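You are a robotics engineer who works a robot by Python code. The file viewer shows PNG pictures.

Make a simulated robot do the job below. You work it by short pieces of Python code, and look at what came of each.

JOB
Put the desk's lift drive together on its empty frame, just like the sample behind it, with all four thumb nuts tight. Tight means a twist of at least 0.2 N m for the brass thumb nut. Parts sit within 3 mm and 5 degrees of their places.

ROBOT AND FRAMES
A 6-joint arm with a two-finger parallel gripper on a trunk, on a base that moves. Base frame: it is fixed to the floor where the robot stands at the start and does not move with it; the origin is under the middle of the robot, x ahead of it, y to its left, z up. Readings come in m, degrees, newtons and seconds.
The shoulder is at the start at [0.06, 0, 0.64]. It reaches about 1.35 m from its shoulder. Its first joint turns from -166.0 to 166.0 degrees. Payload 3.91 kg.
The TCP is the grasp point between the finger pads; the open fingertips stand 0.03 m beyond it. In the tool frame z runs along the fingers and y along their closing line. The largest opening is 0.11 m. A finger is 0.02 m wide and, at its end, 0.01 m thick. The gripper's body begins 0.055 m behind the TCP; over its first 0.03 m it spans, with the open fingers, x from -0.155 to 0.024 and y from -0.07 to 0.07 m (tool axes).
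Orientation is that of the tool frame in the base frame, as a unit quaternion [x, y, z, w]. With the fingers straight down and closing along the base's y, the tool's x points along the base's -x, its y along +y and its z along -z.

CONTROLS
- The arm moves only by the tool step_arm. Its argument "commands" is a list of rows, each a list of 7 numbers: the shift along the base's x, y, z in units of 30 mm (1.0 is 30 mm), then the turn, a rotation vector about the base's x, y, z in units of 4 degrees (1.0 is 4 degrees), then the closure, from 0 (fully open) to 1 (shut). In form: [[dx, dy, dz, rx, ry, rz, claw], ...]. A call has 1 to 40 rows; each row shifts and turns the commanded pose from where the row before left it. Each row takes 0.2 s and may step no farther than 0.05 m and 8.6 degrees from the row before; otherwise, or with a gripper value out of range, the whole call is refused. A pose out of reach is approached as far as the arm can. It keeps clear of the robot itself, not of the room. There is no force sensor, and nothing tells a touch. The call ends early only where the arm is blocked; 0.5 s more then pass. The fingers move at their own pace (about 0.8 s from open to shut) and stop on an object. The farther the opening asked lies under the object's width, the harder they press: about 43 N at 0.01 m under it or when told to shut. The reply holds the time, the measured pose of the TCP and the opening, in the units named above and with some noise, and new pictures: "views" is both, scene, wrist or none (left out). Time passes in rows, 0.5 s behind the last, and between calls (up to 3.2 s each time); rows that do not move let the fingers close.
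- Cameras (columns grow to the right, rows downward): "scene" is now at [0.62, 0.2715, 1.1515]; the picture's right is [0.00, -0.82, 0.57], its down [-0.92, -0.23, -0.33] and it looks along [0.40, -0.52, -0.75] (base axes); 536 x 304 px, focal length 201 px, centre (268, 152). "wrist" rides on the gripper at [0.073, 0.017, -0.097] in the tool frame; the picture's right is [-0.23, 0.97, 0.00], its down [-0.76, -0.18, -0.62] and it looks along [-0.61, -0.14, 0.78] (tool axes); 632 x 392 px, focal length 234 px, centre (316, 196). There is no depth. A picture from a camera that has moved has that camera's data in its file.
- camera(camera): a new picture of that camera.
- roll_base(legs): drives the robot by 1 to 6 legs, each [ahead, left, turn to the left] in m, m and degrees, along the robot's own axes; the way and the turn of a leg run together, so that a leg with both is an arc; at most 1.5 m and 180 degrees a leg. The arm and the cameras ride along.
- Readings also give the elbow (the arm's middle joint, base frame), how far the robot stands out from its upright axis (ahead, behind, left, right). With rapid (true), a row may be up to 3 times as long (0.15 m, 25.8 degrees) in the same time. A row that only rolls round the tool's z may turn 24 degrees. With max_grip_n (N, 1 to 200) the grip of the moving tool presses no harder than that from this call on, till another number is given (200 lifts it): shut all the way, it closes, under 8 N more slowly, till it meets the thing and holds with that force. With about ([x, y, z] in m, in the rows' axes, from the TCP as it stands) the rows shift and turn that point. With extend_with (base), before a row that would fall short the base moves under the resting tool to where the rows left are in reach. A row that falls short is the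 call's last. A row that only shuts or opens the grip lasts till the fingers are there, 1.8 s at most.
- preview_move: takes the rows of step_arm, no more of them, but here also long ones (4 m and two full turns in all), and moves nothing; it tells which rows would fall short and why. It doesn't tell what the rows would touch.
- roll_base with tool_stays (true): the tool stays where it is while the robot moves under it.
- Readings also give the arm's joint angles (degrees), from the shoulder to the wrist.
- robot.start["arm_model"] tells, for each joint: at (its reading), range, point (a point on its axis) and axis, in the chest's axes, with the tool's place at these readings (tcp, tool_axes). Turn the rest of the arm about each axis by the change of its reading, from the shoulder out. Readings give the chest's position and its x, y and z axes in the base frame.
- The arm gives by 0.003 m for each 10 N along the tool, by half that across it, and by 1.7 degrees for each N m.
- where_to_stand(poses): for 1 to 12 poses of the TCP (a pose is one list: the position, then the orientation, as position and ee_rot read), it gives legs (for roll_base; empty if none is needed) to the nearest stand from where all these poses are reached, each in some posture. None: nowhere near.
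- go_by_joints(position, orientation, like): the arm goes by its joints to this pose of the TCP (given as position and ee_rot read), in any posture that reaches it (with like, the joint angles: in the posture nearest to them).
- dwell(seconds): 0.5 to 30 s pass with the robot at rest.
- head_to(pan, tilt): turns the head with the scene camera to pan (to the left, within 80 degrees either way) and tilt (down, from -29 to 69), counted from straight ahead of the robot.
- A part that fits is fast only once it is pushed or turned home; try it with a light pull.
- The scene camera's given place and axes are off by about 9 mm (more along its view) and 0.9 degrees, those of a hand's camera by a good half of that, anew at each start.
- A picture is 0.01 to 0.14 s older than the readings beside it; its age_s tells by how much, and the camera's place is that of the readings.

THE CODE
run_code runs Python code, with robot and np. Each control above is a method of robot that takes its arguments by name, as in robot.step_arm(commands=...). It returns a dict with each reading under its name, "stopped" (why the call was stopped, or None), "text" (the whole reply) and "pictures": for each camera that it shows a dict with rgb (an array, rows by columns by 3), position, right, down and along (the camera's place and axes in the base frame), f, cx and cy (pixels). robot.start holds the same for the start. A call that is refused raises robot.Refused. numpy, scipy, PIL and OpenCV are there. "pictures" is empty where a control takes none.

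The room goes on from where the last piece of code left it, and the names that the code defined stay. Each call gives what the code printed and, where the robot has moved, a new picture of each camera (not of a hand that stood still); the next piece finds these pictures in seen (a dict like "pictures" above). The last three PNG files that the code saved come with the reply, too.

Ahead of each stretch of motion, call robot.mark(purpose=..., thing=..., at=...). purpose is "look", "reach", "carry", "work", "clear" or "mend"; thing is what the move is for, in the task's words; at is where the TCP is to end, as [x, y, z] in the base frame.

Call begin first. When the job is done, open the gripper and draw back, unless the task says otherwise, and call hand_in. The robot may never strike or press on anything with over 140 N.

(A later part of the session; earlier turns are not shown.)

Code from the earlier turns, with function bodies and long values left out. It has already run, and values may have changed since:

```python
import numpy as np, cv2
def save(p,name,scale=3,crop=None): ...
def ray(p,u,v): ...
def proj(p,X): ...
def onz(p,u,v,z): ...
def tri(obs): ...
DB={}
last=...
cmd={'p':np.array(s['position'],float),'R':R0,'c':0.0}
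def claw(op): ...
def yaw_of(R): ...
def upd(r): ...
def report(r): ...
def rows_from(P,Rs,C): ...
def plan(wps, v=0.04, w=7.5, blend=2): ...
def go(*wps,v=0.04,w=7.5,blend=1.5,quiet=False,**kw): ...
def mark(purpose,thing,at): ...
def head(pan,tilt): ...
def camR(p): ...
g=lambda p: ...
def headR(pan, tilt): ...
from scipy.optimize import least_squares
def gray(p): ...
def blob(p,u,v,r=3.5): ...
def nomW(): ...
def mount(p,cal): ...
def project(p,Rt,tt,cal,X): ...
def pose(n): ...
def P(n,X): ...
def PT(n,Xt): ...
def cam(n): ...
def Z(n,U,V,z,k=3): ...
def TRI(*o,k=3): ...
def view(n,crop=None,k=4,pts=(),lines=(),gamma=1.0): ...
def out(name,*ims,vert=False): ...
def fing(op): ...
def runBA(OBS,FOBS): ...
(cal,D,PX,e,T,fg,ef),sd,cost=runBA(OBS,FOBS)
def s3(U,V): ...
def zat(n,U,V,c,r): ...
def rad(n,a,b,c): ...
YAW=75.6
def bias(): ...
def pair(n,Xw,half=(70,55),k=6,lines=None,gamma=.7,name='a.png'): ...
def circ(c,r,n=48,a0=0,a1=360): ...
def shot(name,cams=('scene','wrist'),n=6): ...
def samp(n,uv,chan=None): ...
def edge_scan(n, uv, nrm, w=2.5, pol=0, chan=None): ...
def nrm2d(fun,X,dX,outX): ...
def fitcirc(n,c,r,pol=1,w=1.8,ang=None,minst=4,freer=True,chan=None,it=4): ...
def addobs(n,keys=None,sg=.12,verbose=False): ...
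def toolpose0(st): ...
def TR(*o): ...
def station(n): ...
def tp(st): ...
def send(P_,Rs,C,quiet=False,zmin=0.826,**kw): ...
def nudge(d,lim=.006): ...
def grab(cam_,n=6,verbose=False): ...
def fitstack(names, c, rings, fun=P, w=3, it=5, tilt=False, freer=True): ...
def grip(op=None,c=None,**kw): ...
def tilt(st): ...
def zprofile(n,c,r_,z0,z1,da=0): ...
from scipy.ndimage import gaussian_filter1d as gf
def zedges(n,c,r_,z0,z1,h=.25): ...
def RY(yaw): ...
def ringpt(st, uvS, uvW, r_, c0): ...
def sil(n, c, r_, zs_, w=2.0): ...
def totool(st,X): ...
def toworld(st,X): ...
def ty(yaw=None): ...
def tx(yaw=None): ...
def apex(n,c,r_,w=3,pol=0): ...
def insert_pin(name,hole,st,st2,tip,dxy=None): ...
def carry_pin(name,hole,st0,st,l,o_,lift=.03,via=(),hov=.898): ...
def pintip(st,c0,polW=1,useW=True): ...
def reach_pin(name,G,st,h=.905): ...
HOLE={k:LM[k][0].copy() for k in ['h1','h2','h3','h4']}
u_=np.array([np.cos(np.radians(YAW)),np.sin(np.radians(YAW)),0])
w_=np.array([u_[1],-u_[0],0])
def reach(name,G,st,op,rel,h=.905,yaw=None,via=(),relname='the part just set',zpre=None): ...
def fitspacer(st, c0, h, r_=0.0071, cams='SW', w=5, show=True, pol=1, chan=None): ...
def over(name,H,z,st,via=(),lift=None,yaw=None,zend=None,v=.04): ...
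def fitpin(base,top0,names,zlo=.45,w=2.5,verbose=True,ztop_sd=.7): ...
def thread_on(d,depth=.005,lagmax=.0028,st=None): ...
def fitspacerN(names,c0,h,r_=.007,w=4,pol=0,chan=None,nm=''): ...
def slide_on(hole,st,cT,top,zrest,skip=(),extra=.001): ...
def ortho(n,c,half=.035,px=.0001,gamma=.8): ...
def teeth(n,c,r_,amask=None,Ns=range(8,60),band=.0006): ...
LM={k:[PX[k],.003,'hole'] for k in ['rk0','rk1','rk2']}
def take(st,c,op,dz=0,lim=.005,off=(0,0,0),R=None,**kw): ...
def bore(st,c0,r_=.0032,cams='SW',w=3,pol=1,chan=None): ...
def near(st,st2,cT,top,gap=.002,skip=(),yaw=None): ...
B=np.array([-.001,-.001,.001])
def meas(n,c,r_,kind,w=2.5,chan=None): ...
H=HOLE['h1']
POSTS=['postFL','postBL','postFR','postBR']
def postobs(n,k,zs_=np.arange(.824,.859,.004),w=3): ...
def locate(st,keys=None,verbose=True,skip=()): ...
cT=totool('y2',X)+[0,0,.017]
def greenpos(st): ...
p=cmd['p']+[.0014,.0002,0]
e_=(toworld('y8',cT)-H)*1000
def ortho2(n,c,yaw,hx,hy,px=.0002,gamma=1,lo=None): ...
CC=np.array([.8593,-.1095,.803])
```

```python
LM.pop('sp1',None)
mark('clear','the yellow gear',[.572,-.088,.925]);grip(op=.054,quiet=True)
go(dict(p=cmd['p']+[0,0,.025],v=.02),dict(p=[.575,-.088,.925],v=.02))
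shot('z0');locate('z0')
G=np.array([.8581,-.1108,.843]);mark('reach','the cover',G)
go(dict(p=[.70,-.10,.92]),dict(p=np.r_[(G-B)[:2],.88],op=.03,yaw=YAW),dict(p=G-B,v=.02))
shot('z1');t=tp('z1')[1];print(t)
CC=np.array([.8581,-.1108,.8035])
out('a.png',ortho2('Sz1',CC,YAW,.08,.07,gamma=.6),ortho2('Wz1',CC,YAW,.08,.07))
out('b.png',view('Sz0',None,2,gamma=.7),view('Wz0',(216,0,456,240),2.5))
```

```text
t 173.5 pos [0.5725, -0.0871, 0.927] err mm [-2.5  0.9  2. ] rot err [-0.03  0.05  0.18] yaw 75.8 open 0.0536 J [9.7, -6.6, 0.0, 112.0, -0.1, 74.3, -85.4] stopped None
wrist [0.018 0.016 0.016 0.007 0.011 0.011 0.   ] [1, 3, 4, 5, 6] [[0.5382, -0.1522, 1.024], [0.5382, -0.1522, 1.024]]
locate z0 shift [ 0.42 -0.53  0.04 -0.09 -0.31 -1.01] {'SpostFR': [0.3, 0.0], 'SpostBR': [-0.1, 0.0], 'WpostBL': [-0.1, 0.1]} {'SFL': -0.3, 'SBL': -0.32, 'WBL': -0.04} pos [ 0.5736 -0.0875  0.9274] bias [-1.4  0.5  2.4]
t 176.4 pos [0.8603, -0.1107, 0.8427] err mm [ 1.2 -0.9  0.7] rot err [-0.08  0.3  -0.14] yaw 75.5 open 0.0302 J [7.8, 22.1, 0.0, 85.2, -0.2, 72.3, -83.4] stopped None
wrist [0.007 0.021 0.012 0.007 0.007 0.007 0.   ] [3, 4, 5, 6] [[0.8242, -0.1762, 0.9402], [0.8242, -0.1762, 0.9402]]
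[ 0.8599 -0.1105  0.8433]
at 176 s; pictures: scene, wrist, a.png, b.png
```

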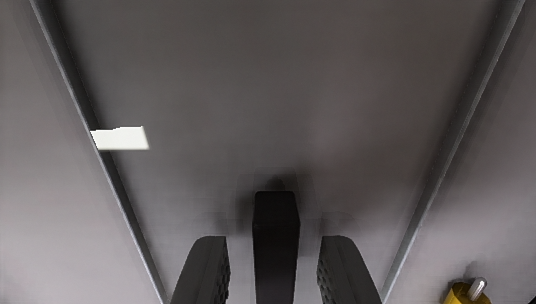

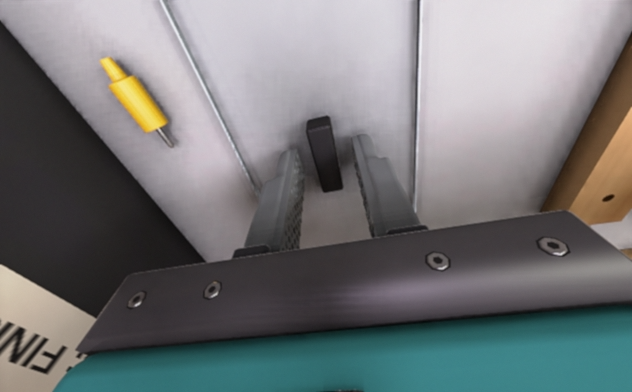

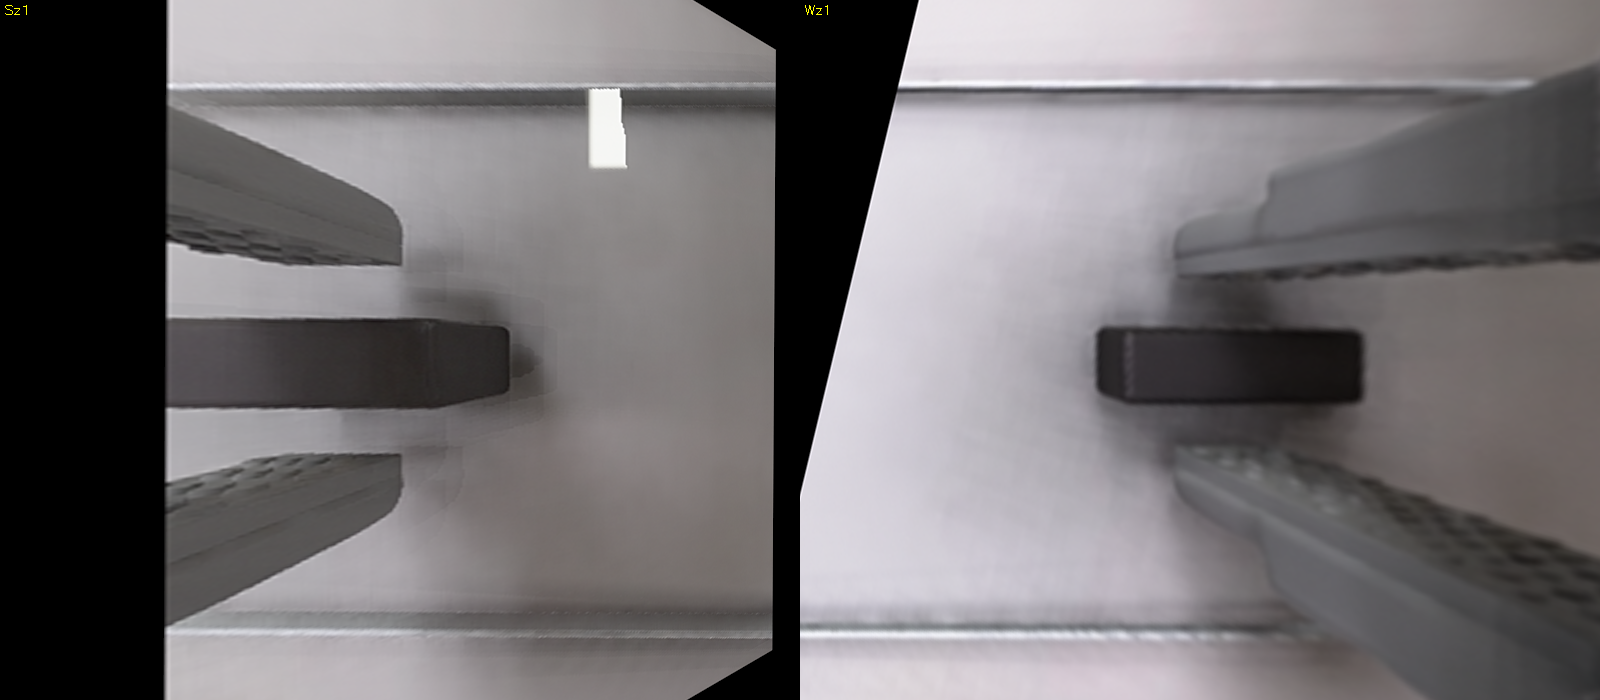

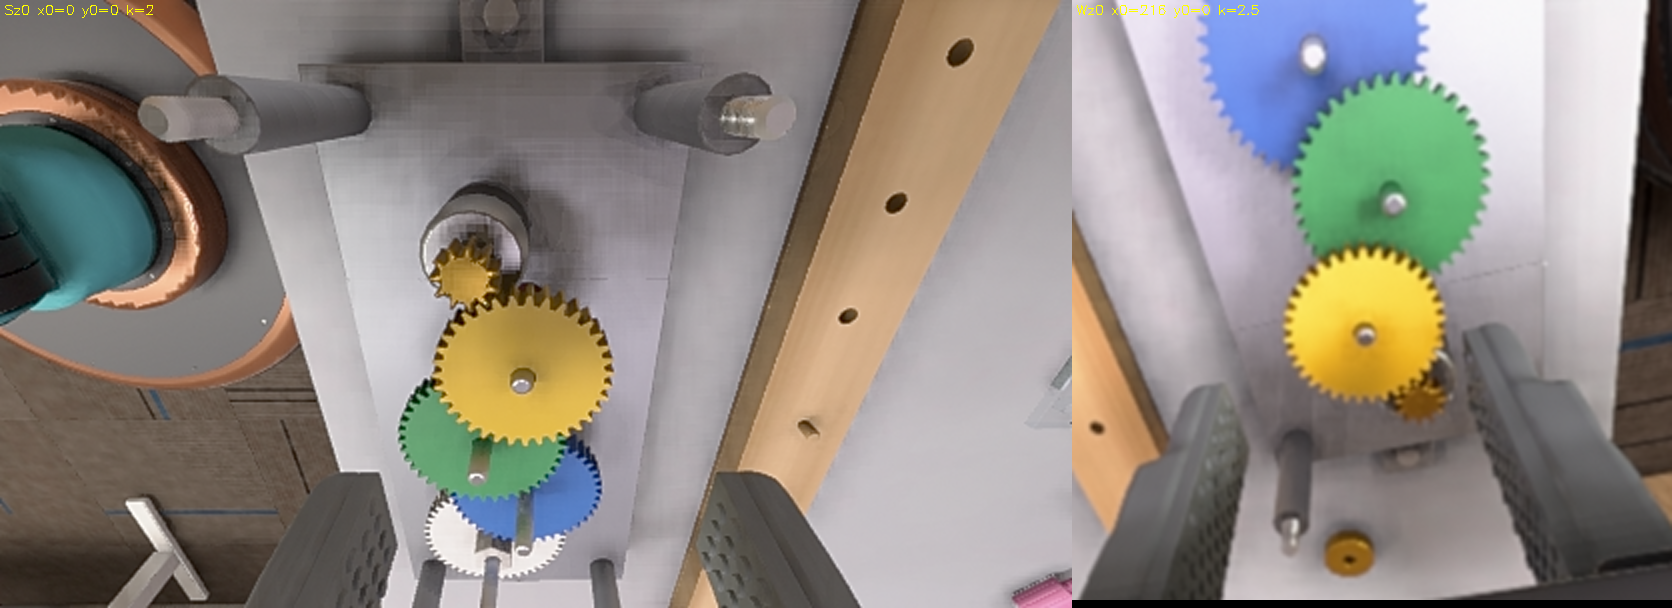

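```python
take('z1',CC+.0007*u_+.002*w_,.013,dz=-.006)
FC=np.mean([PX[k] for k in POSTS],0);print(FC)
mark('carry','the cover',[FC[0],FC[1],.901]);p0=cmd['p'].copy()
go(dict(p=p0+[0,0,.012],v=.008),dict(p=[p0[0]-.01,p0[1],.91],v=.025),dict(p=[.76,-.117,.94],v=.03),dict(p=[FC[0]+.0006,FC[1]+.0003,.938],v=.03),dict(p=[FC[0]+.0006,FC[1]+.0003,.921],v=.01),blend=2)
shot('z2');locate('z2');t=tp('z2')[1]
out('a.png',view('Sz2',None,3,gamma=.7));out('b.png',view('Wz2',(116,0,516,270),4))
```

```text
opening 0.0134
[ 0.5508 -0.1293  0.8143]
t 182.7 pos [0.5497, -0.1305, 0.922] err mm [-1.7 -1.5  1. ] rot err [-0.06  0.46  0.02] yaw 75.6 open 0.0134 J [14.8, -7.8, 0.0, 113.6, -0.2, 74.1, -90.4] stopped None
wrist [0.014 0.015 0.016 0.107 0.067 0.016 0.   ] [1, 2, 4, 5, 6] [[0.5153, -0.1956, 1.0193], [0.5153, -0.1956, 1.0193]]
locate z2 shift [0. 0. 0. 0. 0. 0.] {} {} pos [ 0.5501 -0.1301  0.9223] bias [-1.2 -1.1  1.3]
at 183 s; pictures: scene, wrist, a.png, b.png
```

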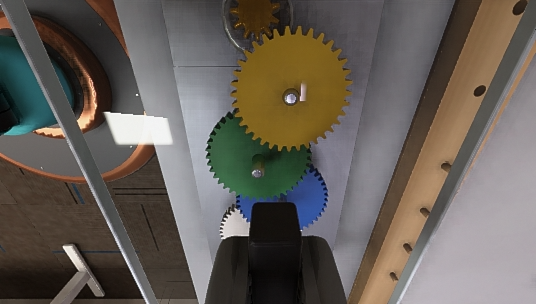

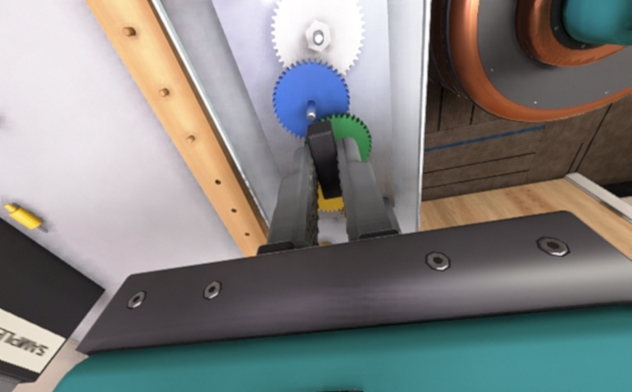

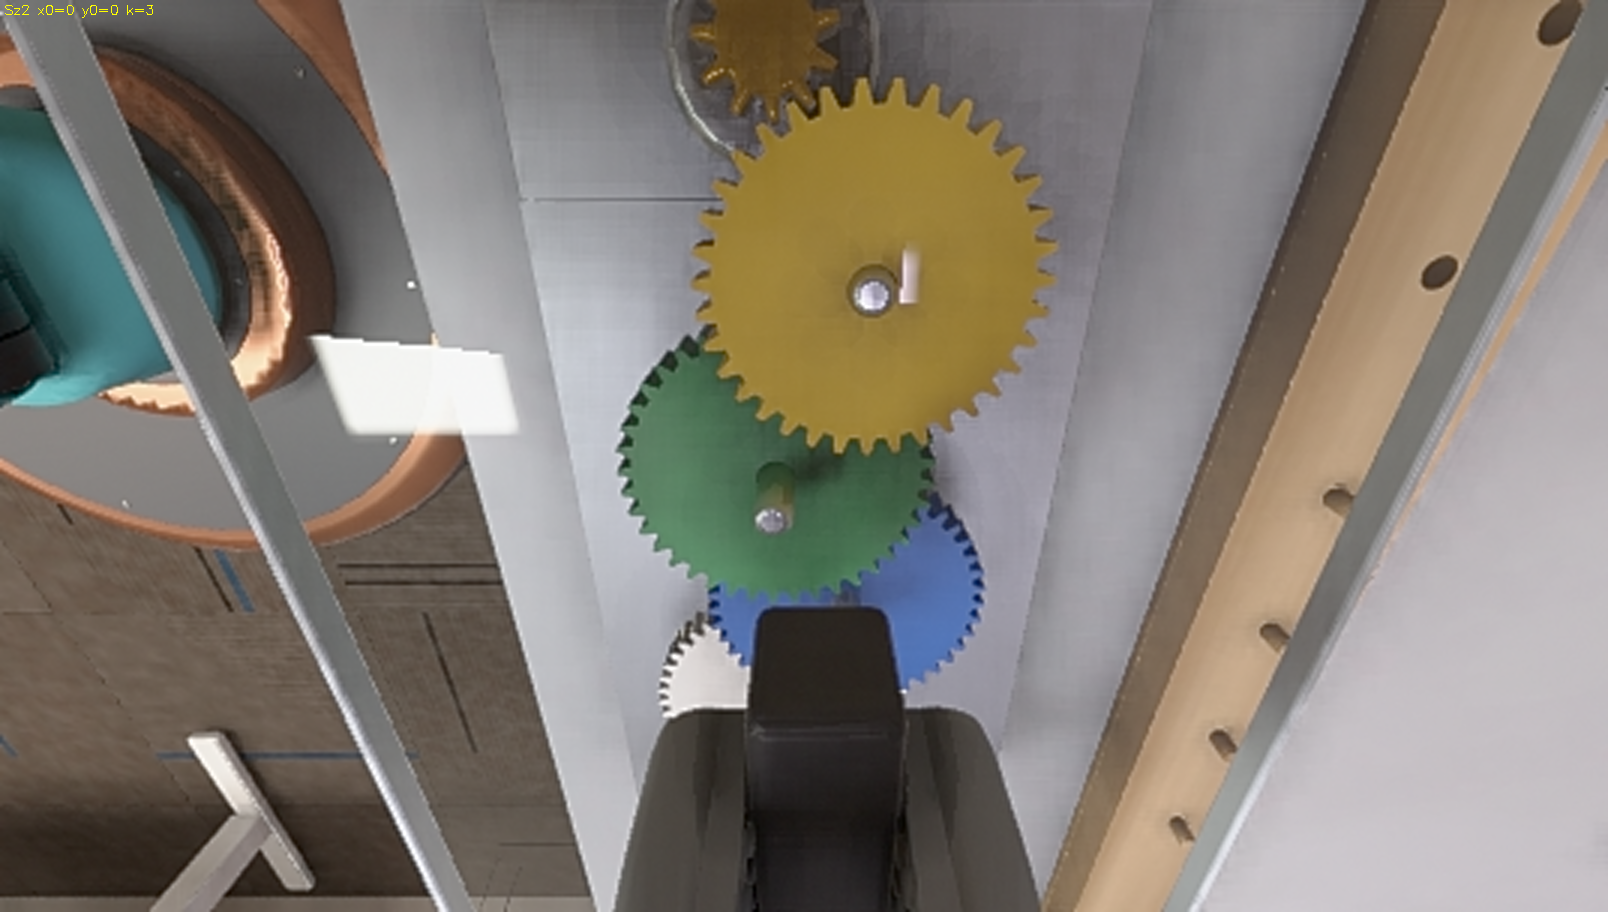

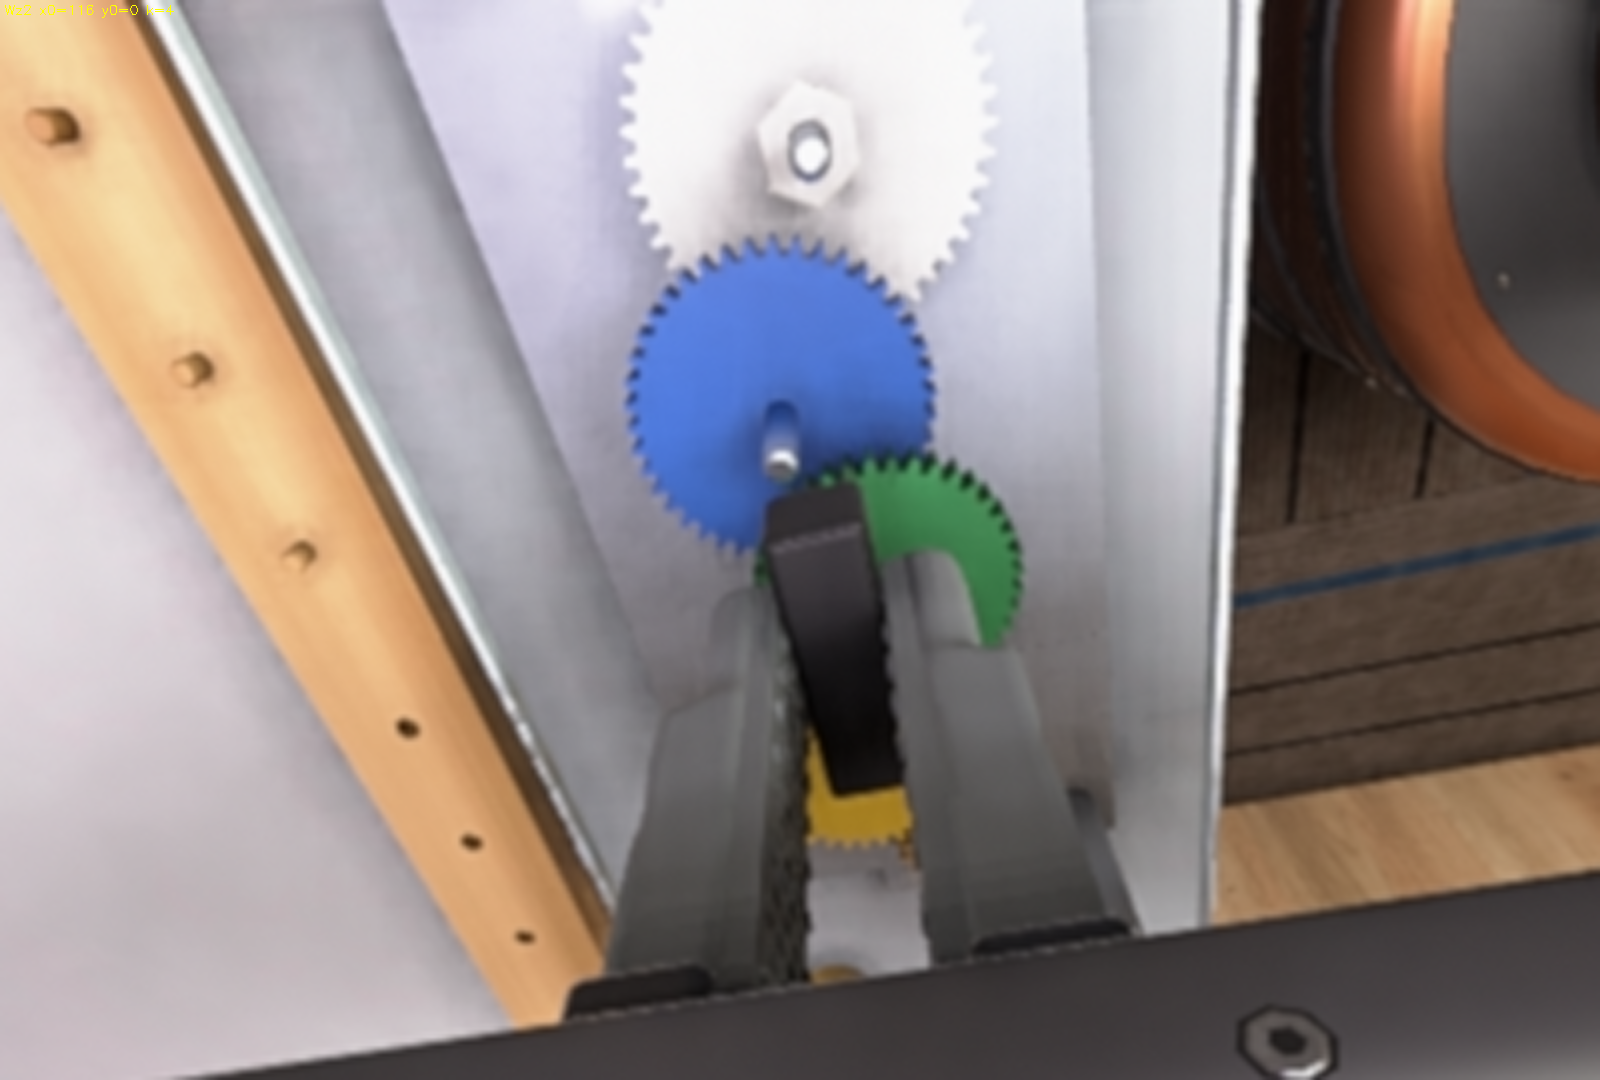

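```python
yawF=np.degrees(np.arctan2(*((PX['postFL']+PX['postBL']-PX['postFR']-PX['postBR'])[[1,0]])));print('frame yaw',yawF)
uF=np.array([np.cos(np.radians(yawF)),np.sin(np.radians(yawF)),0]);wF=np.array([uF[1],-uF[0],0]);FCz=FC*[1,1,0]+[0,0,.8145]
def lineoff(n,O,e1,e2,s,off,w=2.5,pol=0,ridge=False,minst=1.0):
    # offsets along e2 of an edge that runs along e1
    X=O+np.outer(s,e1)+off*e2;uv,nn=nrm2d(lambda X:P(n,X),X,np.tile(e1,(len(s),1)),np.tile(e2,(len(s),1)))
    sc=((P(n,X+1e-4*e2)-uv)*nn).sum(1)/1e-4
    if ridge:
        ts=np.arange(-w-1,w+1.01,.25);a=samp(n,uv[:,None,:]+nn[:,None,:]*ts[None,:,None]).mean(0);a=gf(a,6)-gf(a,1.5);i=np.argmax(a*(np.abs(ts)<=w));wt=np.clip(a-.5*a[i],0,None)*(np.abs(ts-ts[i])<1.5)
        return off+(wt*ts).sum()/wt.sum()/sc.mean(),a[i]
    q,st_=edge_scan(n,uv,nn,w,pol);o=off+((q-uv)*nn).sum(1)/sc;ok=st_>minst
    if ok.sum()<6: return None
    f=least_squares(lambda x:(x[0]+x[1]*s[ok]*10-o[ok]*1e3),[off*1e3,0],loss='cauchy',f_scale=.12)
    return round(f.x[0],2),round(np.degrees(f.x[1]*.01),2),round(float(np.sqrt(np.median(f.fun**2))),2),int(ok.sum())
for n,s0,s1 in [('Sp2',-.09,.01),('Sq2',-.06,.04),('Sr2',-.04,.08),('Sb2',-.09,.01),('Sc2',-.06,.04),('Sk5',-.04,.08),('Sz0',-.02,.1),('Sz2',-.03,.07),('Wq2',-.08,0),('Wc2',-.08,0),('Wz2',-.07,.02)]:
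    s_=np.linspace(s0,s1,40);print(n,'front',lineoff(n,FCz,uF,wF,s_,-.0558,w=3.5),'back',lineoff(n,FCz,uF,wF,s_,.0558,w=3.5))
seam=(onz(cam('Sr2'),200,103,.8145)-FCz)@uF;print(seam)
for n in ['Sr2','Sq2','Sc2','Se2','Sk5','Sg2','Sz2']: print(n,np.round(lineoff(n,FCz,wF,uF,np.linspace(-.05,-.025,30),seam,w=3,ridge=True),5))
t=tp('z2')[1];Ct=np.r_[t[:2],t[2]-.0342]
out('a.png',ortho2('Sz2',Ct,yawF,.08,.07,gamma=.6),ortho2('Wz2',Ct,yawF,.08,.07))
```

```text
frame yaw 75.56607475283514
Sp2 front (np.float64(-56.03), np.float64(-0.09), 0.04, 40) back (np.float64(55.67), np.float64(-0.07), 0.1, 40)
Sq2 front (np.float64(-56.05), np.float64(-0.12), 0.06, 39) back (np.float64(55.78), np.float64(0.24), 0.08, 40)
Sr2 front (np.float64(-56.05), np.float64(0.08), 0.13, 40) back (np.float64(55.81), np.float64(-0.11), 0.09, 39)
Sb2 front (np.float64(-56.26), np.float64(-0.12), 0.06, 40) back (np.float64(55.57), np.float64(-0.07), 0.07, 40)
Sc2 front (np.float64(-56.3), np.float64(-0.17), 0.05, 40) back (np.float64(55.48), np.float64(0.01), 0.06, 40)
Sk5 front (np.float64(-55.98), np.float64(0.13), 0.13, 39) back (np.float64(55.32), np.float64(-0.04), 0.08, 39)
Sz0 front (np.float64(-56.1), np.float64(0.34), 0.11, 40) back (np.float64(55.71), np.float64(-0.15), 0.11, 40)
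Sz2 front (np.float64(-56.32), np.float64(-0.06), 0.09, 40) back (np.float64(55.55), np.float64(-0.07), 0.08, 40)
Wq2 front (np.float64(-55.92), np.float64(0.13), 0.05, 39) back (np.float64(55.76), np.float64(-0.13), 0.02, 40)
Wc2 front (np.float64(-56.12), np.float64(-0.01), 0.04, 40) back (np.float64(55.44), np.float64(-0.33), 0.03, 40)
Wz2 front (np.float64(-56.05), np.float64(0.2), 0.06, 36) back (np.float64(55.57), np.float64(-0.32), 0.04, 40)
0.0559346976394658
Sr2 [0.0556 4.9053]
Sq2 [ 0.0556 21.276 ]
Sc2 [ 0.0557 25.6225]
Se2 [ 0.0557 16.2551]
Sk5 [0.0559 1.5091]
Sg2 [ 0.0557 16.7291]
Sz2 [ 0.0554 16.9238]
at 183 s; pictures: a.png
```

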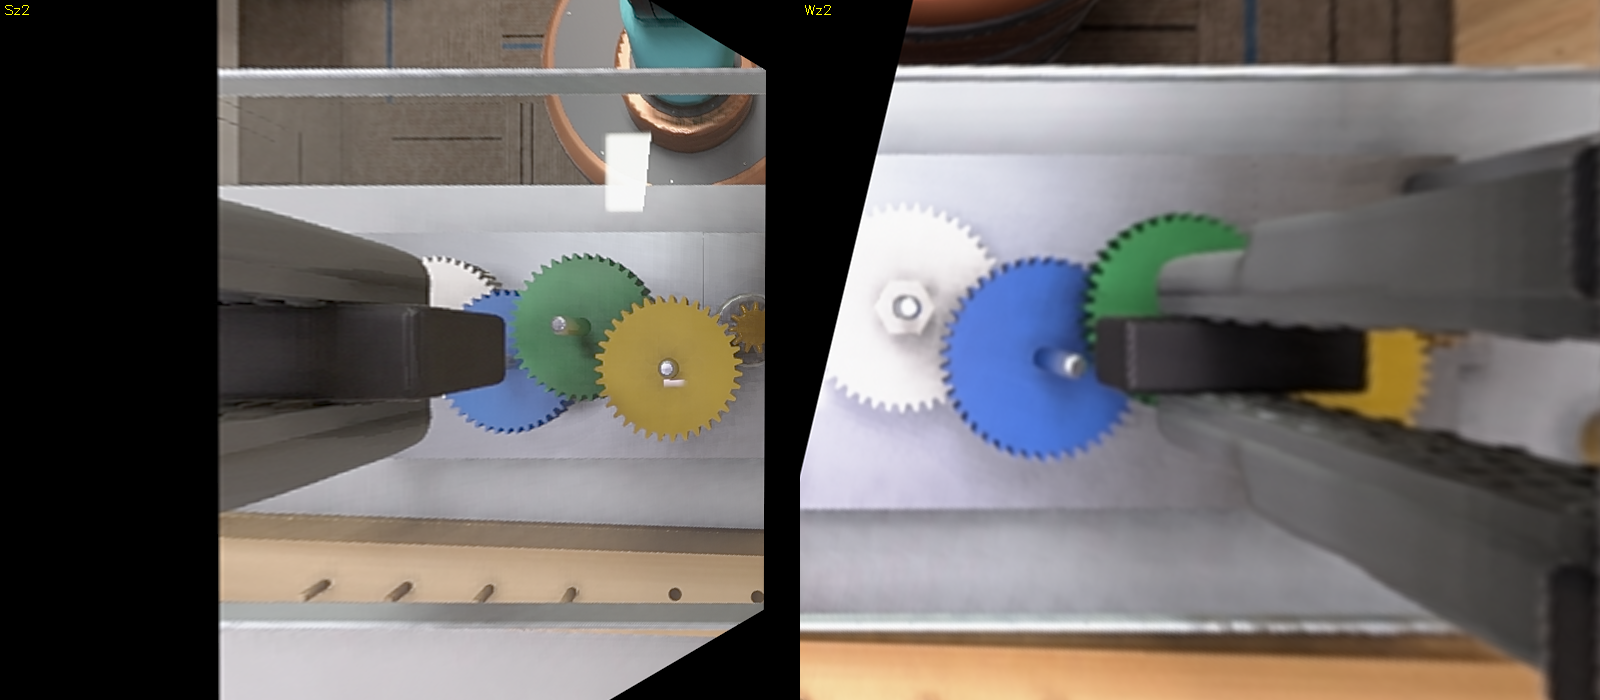

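```python
def coverfit(st,Ct):
    S,W='S'+st,'W'+st
    a=[lineoff(S,Ct,uF,wF,np.linspace(-.025,.055,40),sg*.0508,w=3) for sg in(-1,1)];print('S inner',a)
    b=[lineoff(S,Ct,uF,wF,np.linspace(-.025,.05,40),sg*.056,w=3) for sg in(-1,1)];print('S outer',b)
    c=[lineoff(W,Ct,uF,wF,np.linspace(-.055,.05,40),sg*.0565,w=2.5,pol=-1) for sg in(-1,1)];print('W outer',c)
    h=[lineoff(n,Ct,wF,uF,np.linspace(-.004,.004,15),sg*.0206,w=3) for n,sg in((S,1),(W,-1))];print('handle ends',h)
    return a,b,c,h
coverfit('z2',Ct);print(Ct,'tilt',tilt('z2'))
# studs: heights of shoulder and top
for k,o in {'FL':[('Sz0',152/2,117/2),('Sd2',84,52),('Wq1',None,None)],'BL':[('Sz0',776/2,118/2),('Sd2',421,50),('Sy2',450,66)]}.items():
    o=[x for x in o if x[1]]
    print(k,[zat(n,u*3,v*3,PX['post'+k],0).round(4) for n,u,v in o])
print('shoulder',[zat(n,u*3,v*3,PX['post'+k],0).round(4) for n,u,v,k in [('Sz0',228/2,114/2,'FL'),('Sz0',735/2,114/2,'BL'),('Sy2',60+905/2.6,165/2.6,'BL')]])
out('a.png',view('Sm5',(0,190,130,304),7,gamma=.6),view('Sz0',(340,25,420,90),10,gamma=.7))
```

```text
S inner [(np.float64(-50.9), np.float64(-0.29), 0.07, 39), (np.float64(50.32), np.float64(0.22), 0.04, 39)]
S outer [(np.float64(-56.28), np.float64(-0.14), 0.03, 40), (np.float64(55.57), np.float64(0.18), 0.06, 32)]
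W outer [(np.float64(-55.03), np.float64(-0.24), 0.06, 15), (np.float64(56.25), np.float64(0.2), 0.02, 40)]
handle ends [(np.float64(21.0), np.float64(0.09), 0.02, 15), (np.float64(-21.18), np.float64(3.86), 0.07, 10)]
[ 0.5501 -0.1301  0.8881] tilt [-0.07  0.37  0.04]
FL [np.float64(0.8808), np.float64(0.8797)]
BL [np.float64(0.8797), np.float64(0.879), np.float64(0.8807)]
shoulder [np.float64(0.8652), np.float64(0.8664), np.float64(0.8661)]
at 183 s; pictures: a.png
```

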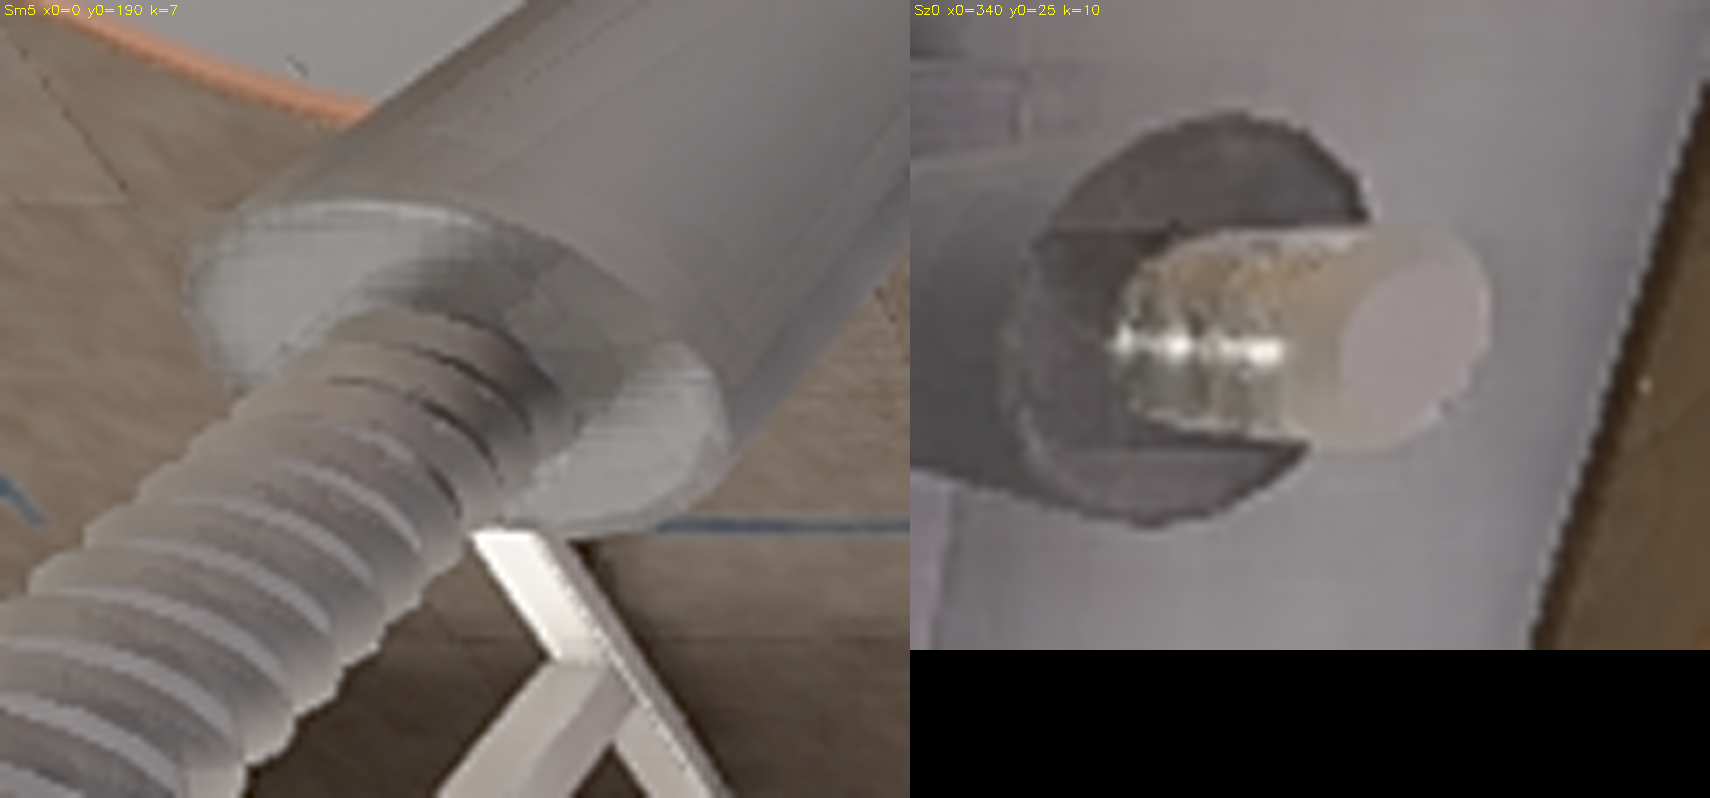

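```python
def frameoff(st):
    S,W='S'+st,'W'+st;s_=np.linspace(-.03,.07,40)
    f_=lineoff(S,FCz,uF,wF,s_,-.056,w=3.5);b_=lineoff(S,FCz,uF,wF,s_,.0557,w=3.5);sm=lineoff(S,FCz,wF,uF,np.linspace(-.05,-.025,30),.0557,w=3,ridge=True)
    print('frame',f_,b_,np.round(sm,4));return uF*(sm[0]-.0557)+wF*((f_[0]+b_[0])/2+.15)*1e-3,(f_[1]+b_[1])/2
cT=totool('z2',Ct+.00025*uF-.0003*wF)
go(dict(p=nudge([.0006,.0003,-.0025]),v=.002),blend=1,quiet=True)
shot('z3');fo,fy=frameoff('z3');d=FC+fo-toworld('z3',cT);print('offset',d*1000,'yaw',fy,tilt('z3'))
p=nudge([d[0],d[1],0],.002)
go(dict(p=p-[0,0,.0005],n=1),dict(p=p-[0,0,.0065],v=.002),blend=1)
shot('z4');fo,fy=frameoff('z4');d=FC+fo-toworld('z4',cT);print('offset',d*1000,'yaw',fy,tilt('z4'))
coverfit('z4',toworld('z4',cT));print(toworld('z4',cT))
out('a.png',ortho2('Sz4',toworld('z4',cT),yawF,.08,.07,gamma=.6),ortho2('Wz4',toworld('z4',cT),yawF,.08,.07))
```

```text
wrist [0.056 0.06  0.056 0.008 0.006 0.055 0.   ] [3, 4, 6] [[0.5171, -0.1951, 1.0183], [0.5171, -0.1951, 1.0183]]
frame (np.float64(-55.94), np.float64(0.0), 0.07, 40) (np.float64(56.17), np.float64(-0.06), 0.07, 40) [0.0554 5.8447]
offset [ -0.6866  -0.3578 -72.6635] yaw -0.03 [-0.08  0.41  0.03]
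t 185.1 pos [0.5533, -0.1287, 0.912] err mm [ 2.   0.4 -0. ] rot err [-0.06  0.46  0.02] yaw 75.6 open 0.0134 J [14.7, -7.4, 0.0, 114.3, -0.2, 73.1, -90.3] stopped None
wrist [0.066 0.051 0.121 0.007 0.006 0.008 0.   ] [3, 4, 5, 6] [[0.5166, -0.1952, 1.0097], [0.5166, -0.1952, 1.0097]]
frame (np.float64(-55.97), np.float64(-0.1), 0.07, 40) (np.float64(55.78), np.float64(-0.06), 0.1, 40) [ 0.0557 28.1427]
offset [ -1.2412  -0.6347 -64.1847] yaw -0.08 [-0.03  0.43  0.02]
S inner [(np.float64(-50.69), np.float64(-0.29), 0.08, 39), (np.float64(50.56), np.float64(0.29), 0.04, 40)]
S outer [(np.float64(-56.07), np.float64(-0.17), 0.03, 40), (np.float64(55.87), np.float64(0.16), 0.04, 31)]
W outer [None, (np.float64(56.72), np.float64(0.48), 0.06, 32)]
handle ends [(np.float64(20.74), np.float64(0.42), 0.01, 15), (np.float64(-21.43), np.float64(-4.11), 0.04, 9)]
[ 0.5521 -0.1287  0.8784]
at 185 s; pictures: scene, wrist, a.png
```

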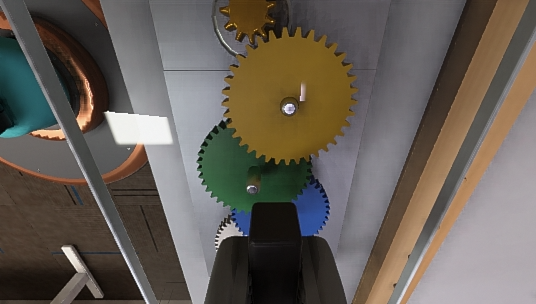

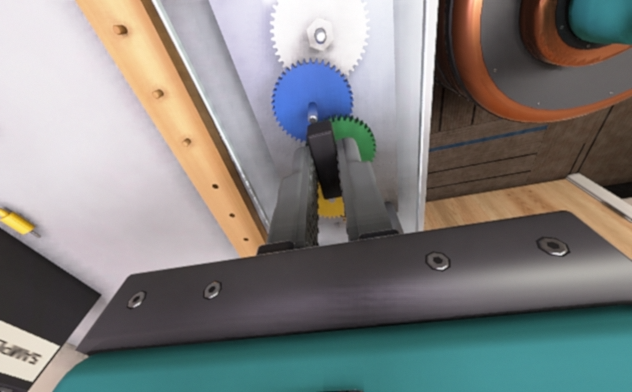

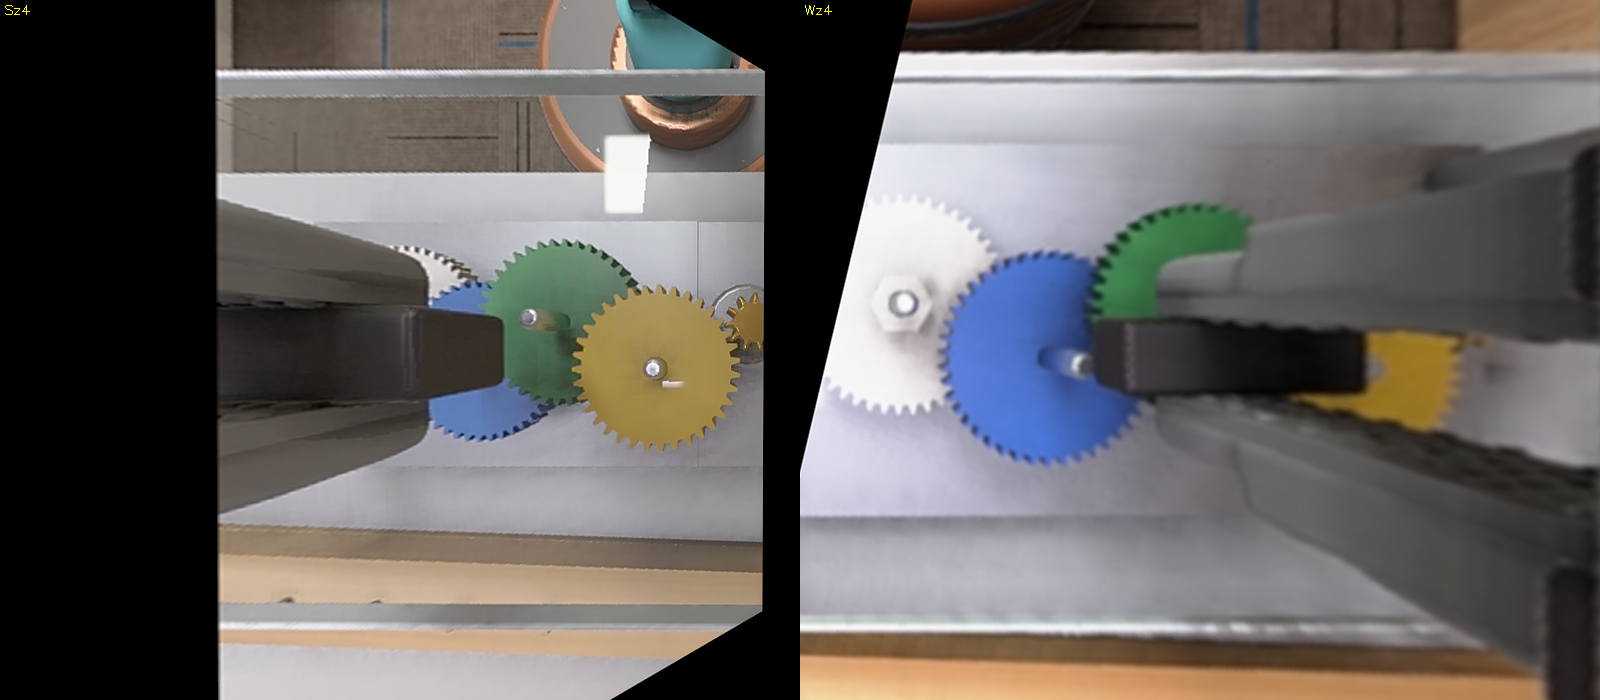

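```python
import inspect
print(cmd, cmd['R'].as_quat()); print({k:v for k,v in last.items() if k!='pictures'})
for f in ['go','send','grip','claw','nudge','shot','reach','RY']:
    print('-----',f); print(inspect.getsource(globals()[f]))
print(cT, B, PX)
```

```text
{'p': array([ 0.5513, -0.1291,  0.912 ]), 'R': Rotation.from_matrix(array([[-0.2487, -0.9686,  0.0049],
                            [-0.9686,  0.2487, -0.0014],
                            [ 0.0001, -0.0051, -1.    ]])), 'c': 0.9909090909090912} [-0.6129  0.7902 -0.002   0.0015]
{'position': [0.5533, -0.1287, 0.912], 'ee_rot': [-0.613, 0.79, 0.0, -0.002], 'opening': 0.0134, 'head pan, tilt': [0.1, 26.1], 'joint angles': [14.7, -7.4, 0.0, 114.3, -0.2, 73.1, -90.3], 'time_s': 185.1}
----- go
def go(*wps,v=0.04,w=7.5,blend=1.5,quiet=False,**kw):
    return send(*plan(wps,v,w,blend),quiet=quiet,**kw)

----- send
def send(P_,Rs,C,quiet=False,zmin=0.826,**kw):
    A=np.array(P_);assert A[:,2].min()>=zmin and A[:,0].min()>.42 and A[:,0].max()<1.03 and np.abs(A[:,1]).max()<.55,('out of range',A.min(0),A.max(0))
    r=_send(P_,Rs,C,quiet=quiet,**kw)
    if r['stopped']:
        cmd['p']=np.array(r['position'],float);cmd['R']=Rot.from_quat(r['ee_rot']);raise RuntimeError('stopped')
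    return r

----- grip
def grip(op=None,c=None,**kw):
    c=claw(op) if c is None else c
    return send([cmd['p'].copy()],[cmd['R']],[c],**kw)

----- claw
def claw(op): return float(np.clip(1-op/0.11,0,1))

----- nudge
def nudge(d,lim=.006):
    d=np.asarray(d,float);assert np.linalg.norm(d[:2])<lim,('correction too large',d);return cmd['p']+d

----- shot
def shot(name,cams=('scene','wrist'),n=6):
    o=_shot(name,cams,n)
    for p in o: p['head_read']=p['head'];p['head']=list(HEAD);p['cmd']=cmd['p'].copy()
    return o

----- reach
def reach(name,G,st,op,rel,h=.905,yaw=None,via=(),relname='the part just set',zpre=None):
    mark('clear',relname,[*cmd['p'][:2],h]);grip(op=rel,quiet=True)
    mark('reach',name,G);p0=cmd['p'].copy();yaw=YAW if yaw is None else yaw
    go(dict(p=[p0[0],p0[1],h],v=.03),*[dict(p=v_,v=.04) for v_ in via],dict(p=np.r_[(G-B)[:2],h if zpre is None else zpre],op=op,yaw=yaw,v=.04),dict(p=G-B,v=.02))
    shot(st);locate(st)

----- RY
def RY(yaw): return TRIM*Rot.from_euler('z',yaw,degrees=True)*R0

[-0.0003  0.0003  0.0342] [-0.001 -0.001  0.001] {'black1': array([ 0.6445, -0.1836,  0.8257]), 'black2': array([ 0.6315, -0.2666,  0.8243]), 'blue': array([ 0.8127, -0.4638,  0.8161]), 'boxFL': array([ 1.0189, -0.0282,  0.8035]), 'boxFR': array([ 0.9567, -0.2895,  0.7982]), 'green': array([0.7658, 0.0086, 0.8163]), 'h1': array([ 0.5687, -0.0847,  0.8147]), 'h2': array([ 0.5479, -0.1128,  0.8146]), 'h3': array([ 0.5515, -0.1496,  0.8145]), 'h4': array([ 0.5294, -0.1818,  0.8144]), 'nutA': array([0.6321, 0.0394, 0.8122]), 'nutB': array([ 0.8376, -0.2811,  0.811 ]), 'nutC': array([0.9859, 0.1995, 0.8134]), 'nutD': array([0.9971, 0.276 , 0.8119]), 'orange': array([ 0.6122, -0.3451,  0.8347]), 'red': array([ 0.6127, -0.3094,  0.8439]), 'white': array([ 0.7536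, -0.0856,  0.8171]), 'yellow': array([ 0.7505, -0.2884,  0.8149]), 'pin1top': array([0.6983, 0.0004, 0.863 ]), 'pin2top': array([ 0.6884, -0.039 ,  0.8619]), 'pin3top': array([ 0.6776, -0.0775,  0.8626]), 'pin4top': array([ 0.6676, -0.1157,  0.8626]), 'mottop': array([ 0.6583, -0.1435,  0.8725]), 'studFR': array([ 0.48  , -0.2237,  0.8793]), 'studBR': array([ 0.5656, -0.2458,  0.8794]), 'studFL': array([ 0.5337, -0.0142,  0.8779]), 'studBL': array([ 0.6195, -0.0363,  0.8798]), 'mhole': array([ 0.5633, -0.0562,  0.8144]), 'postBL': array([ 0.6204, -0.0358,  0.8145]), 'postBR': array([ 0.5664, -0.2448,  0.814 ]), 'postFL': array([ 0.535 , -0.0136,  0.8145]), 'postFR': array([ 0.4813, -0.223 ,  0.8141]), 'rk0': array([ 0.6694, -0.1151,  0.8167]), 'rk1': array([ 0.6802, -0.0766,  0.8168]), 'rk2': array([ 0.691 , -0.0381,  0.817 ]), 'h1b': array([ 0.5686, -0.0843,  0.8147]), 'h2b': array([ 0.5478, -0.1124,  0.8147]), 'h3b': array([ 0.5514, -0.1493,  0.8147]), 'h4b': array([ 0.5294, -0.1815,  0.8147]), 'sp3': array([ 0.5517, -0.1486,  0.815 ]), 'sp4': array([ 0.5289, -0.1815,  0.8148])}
at 185 s; pictures: none, as the robot has not moved
```

```python
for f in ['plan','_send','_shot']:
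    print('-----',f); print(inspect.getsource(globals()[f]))
out('a.png',view('Sz4',k=2.5,gamma=.8));out('b.png',view('Wz4',k=2.2,gamma=.8))
```

```text
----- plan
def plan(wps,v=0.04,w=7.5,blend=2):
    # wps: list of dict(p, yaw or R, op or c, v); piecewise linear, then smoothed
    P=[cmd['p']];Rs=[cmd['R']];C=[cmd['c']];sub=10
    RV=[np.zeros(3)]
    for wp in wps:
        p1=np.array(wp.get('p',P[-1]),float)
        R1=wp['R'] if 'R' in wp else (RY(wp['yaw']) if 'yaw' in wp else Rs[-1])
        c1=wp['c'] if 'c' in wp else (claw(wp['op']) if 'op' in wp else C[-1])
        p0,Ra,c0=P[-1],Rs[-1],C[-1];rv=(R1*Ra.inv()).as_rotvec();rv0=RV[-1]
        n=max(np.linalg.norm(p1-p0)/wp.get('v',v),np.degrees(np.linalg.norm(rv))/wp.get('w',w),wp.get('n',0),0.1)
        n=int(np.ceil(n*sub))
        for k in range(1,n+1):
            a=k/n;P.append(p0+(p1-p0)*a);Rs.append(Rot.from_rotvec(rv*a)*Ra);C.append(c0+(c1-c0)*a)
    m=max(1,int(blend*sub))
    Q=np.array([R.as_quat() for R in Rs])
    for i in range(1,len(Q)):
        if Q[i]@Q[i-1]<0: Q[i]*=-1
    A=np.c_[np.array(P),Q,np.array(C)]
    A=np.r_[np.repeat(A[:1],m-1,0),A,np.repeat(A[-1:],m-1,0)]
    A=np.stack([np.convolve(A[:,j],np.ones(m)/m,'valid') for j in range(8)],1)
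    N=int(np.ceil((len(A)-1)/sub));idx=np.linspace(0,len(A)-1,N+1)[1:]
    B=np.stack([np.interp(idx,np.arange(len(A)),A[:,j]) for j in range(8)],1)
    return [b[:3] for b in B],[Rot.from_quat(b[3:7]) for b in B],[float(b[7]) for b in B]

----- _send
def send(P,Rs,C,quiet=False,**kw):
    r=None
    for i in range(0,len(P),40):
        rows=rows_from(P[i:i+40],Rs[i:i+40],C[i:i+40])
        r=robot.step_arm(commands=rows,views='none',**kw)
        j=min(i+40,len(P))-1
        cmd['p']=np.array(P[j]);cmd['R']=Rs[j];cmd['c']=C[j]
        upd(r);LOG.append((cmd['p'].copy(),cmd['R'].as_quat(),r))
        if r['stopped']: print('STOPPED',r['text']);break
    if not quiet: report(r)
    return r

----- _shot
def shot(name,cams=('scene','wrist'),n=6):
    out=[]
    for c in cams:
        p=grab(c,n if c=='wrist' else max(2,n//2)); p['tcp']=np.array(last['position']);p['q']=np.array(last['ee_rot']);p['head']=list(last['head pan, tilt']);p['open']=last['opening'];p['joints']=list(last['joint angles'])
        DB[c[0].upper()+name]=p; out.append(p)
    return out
at 185 s; pictures: a.png, b.png
```

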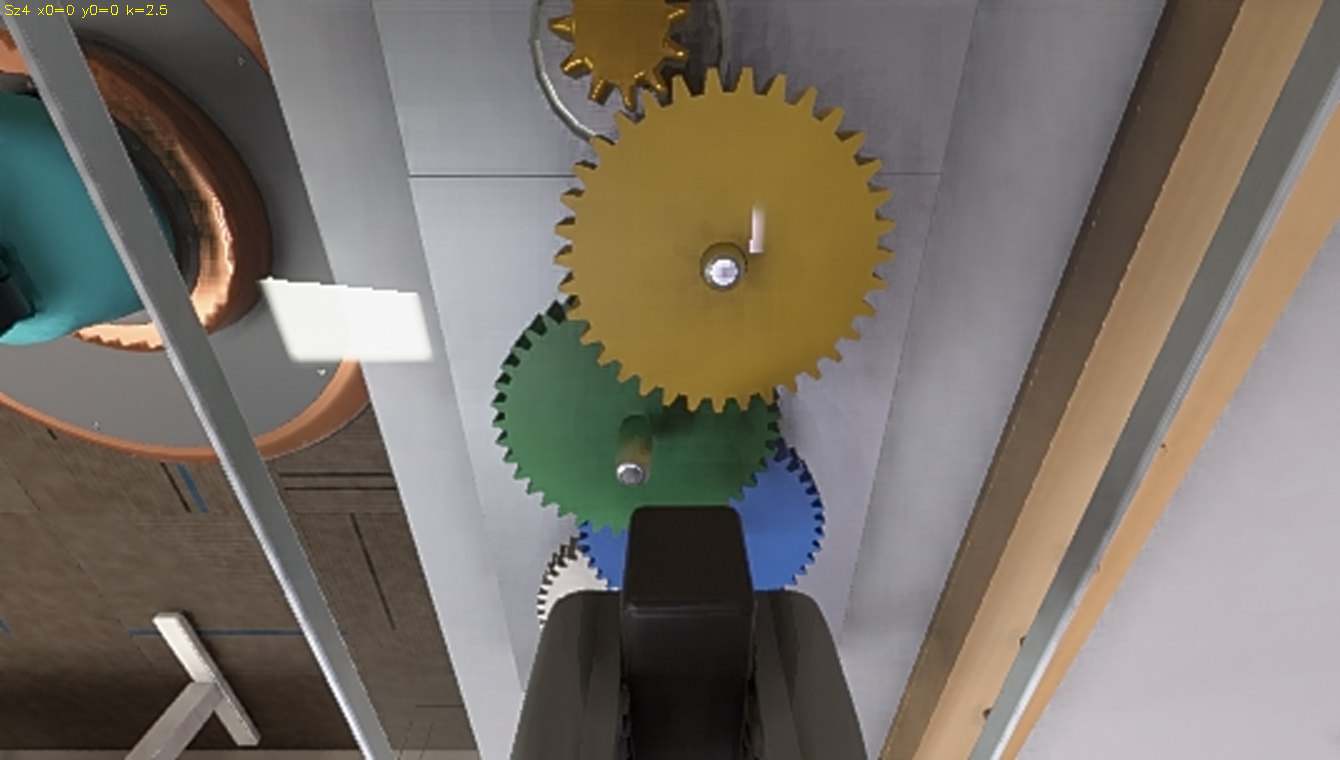

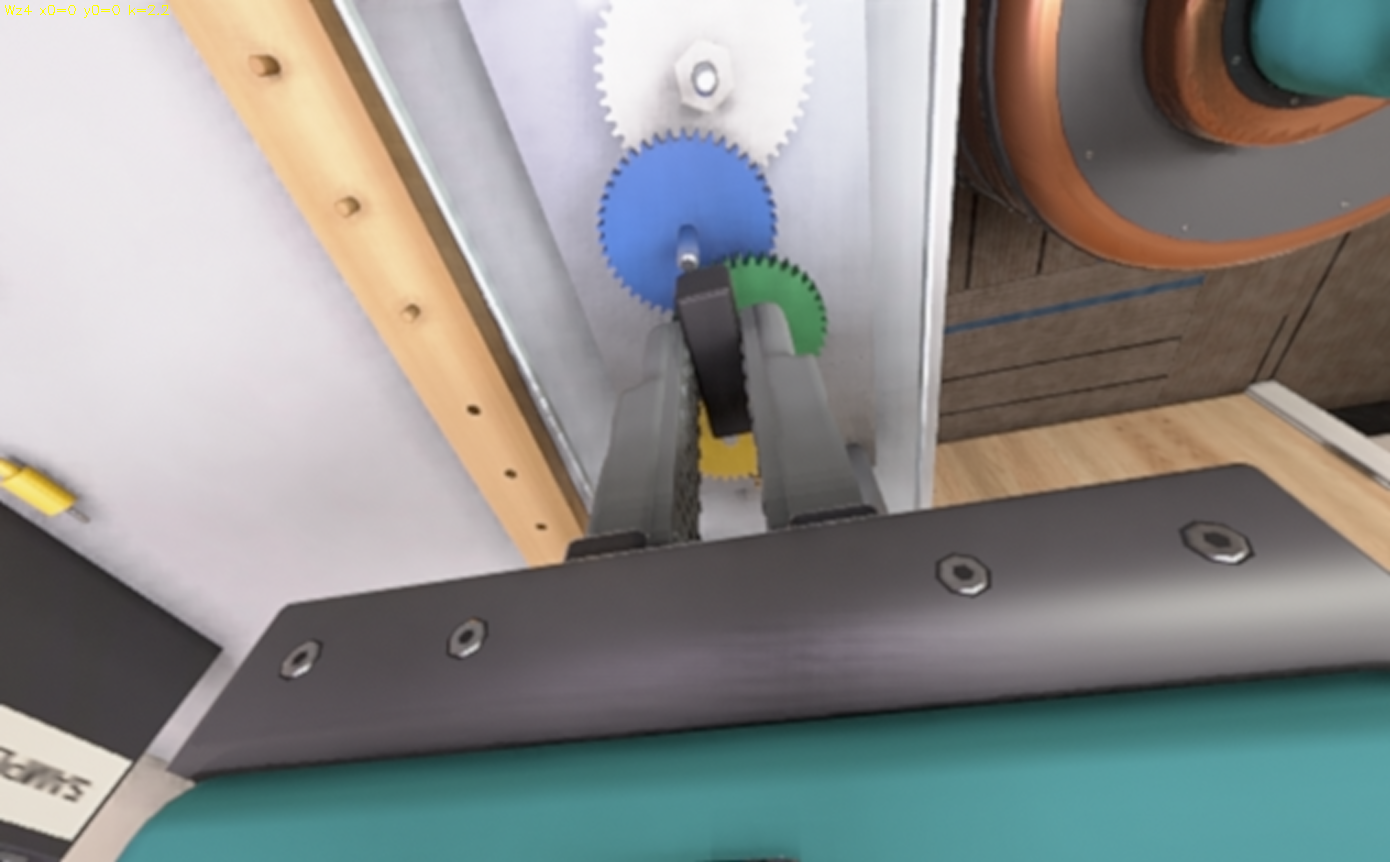

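```python
mark('carry','clear cover',[0.5513,-0.1293,0.9035])
go(dict(p=nudge([-0.0008,-0.0004,-0.0088]),v=.004),blend=1)
shot('z5');print(tp('z5')[1],tilt('z5'),cmd['p'])
Ct=toworld('z5',cT);print(Ct)
d,a=frameoff('z5');print(d,a)
coverfit('z5',Ct)
out('a.png',view('Sz5',k=2.5,gamma=.8));out('b.png',view('Wz5',k=2.2,gamma=.8))
```

```text
t 186.1 pos [0.55, -0.1292, 0.9047] err mm [-0.5  0.3  1.5] rot err [-0.01  0.21  0.18] yaw 75.8 open 0.0134 J [14.8, -7.4, 0.0, 115.1, -0.1, 72.2, -90.5] stopped None
wrist [0.064 0.08  0.094 0.03  0.009 0.006 0.   ] [4, 5, 6] [[0.5147, -0.1952, 1.002], [0.5147, -0.1952, 1.002]]
[ 0.5501 -0.1295  0.9051] [-0.04  0.31  0.09] [ 0.5505 -0.1295  0.9032]
[ 0.5499 -0.1292  0.8709]
frame (np.float64(-56.7), np.float64(-0.1), 0.12, 40) (np.float64(55.02), np.float64(-0.09), 0.09, 40) [ 0.0557 19.6363]
[-0.0007  0.0002  0.    ] -0.095
S inner [(np.float64(-50.56), np.float64(-0.39), 0.1, 40), (np.float64(50.67), np.float64(0.21), 0.03, 40)]
S outer [(np.float64(-55.96), np.float64(-0.26), 0.04, 40), (np.float64(56.01), np.float64(0.06), 0.07, 23)]
W outer [None, (np.float64(56.52), np.float64(0.24), 0.06, 38)]
handle ends [(np.float64(20.62), np.float64(-0.98), 0.03, 15), (np.float64(-21.23), np.float64(0.02), 0.04, 15)]
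at 186 s; pictures: scene, wrist, a.png, b.png
```

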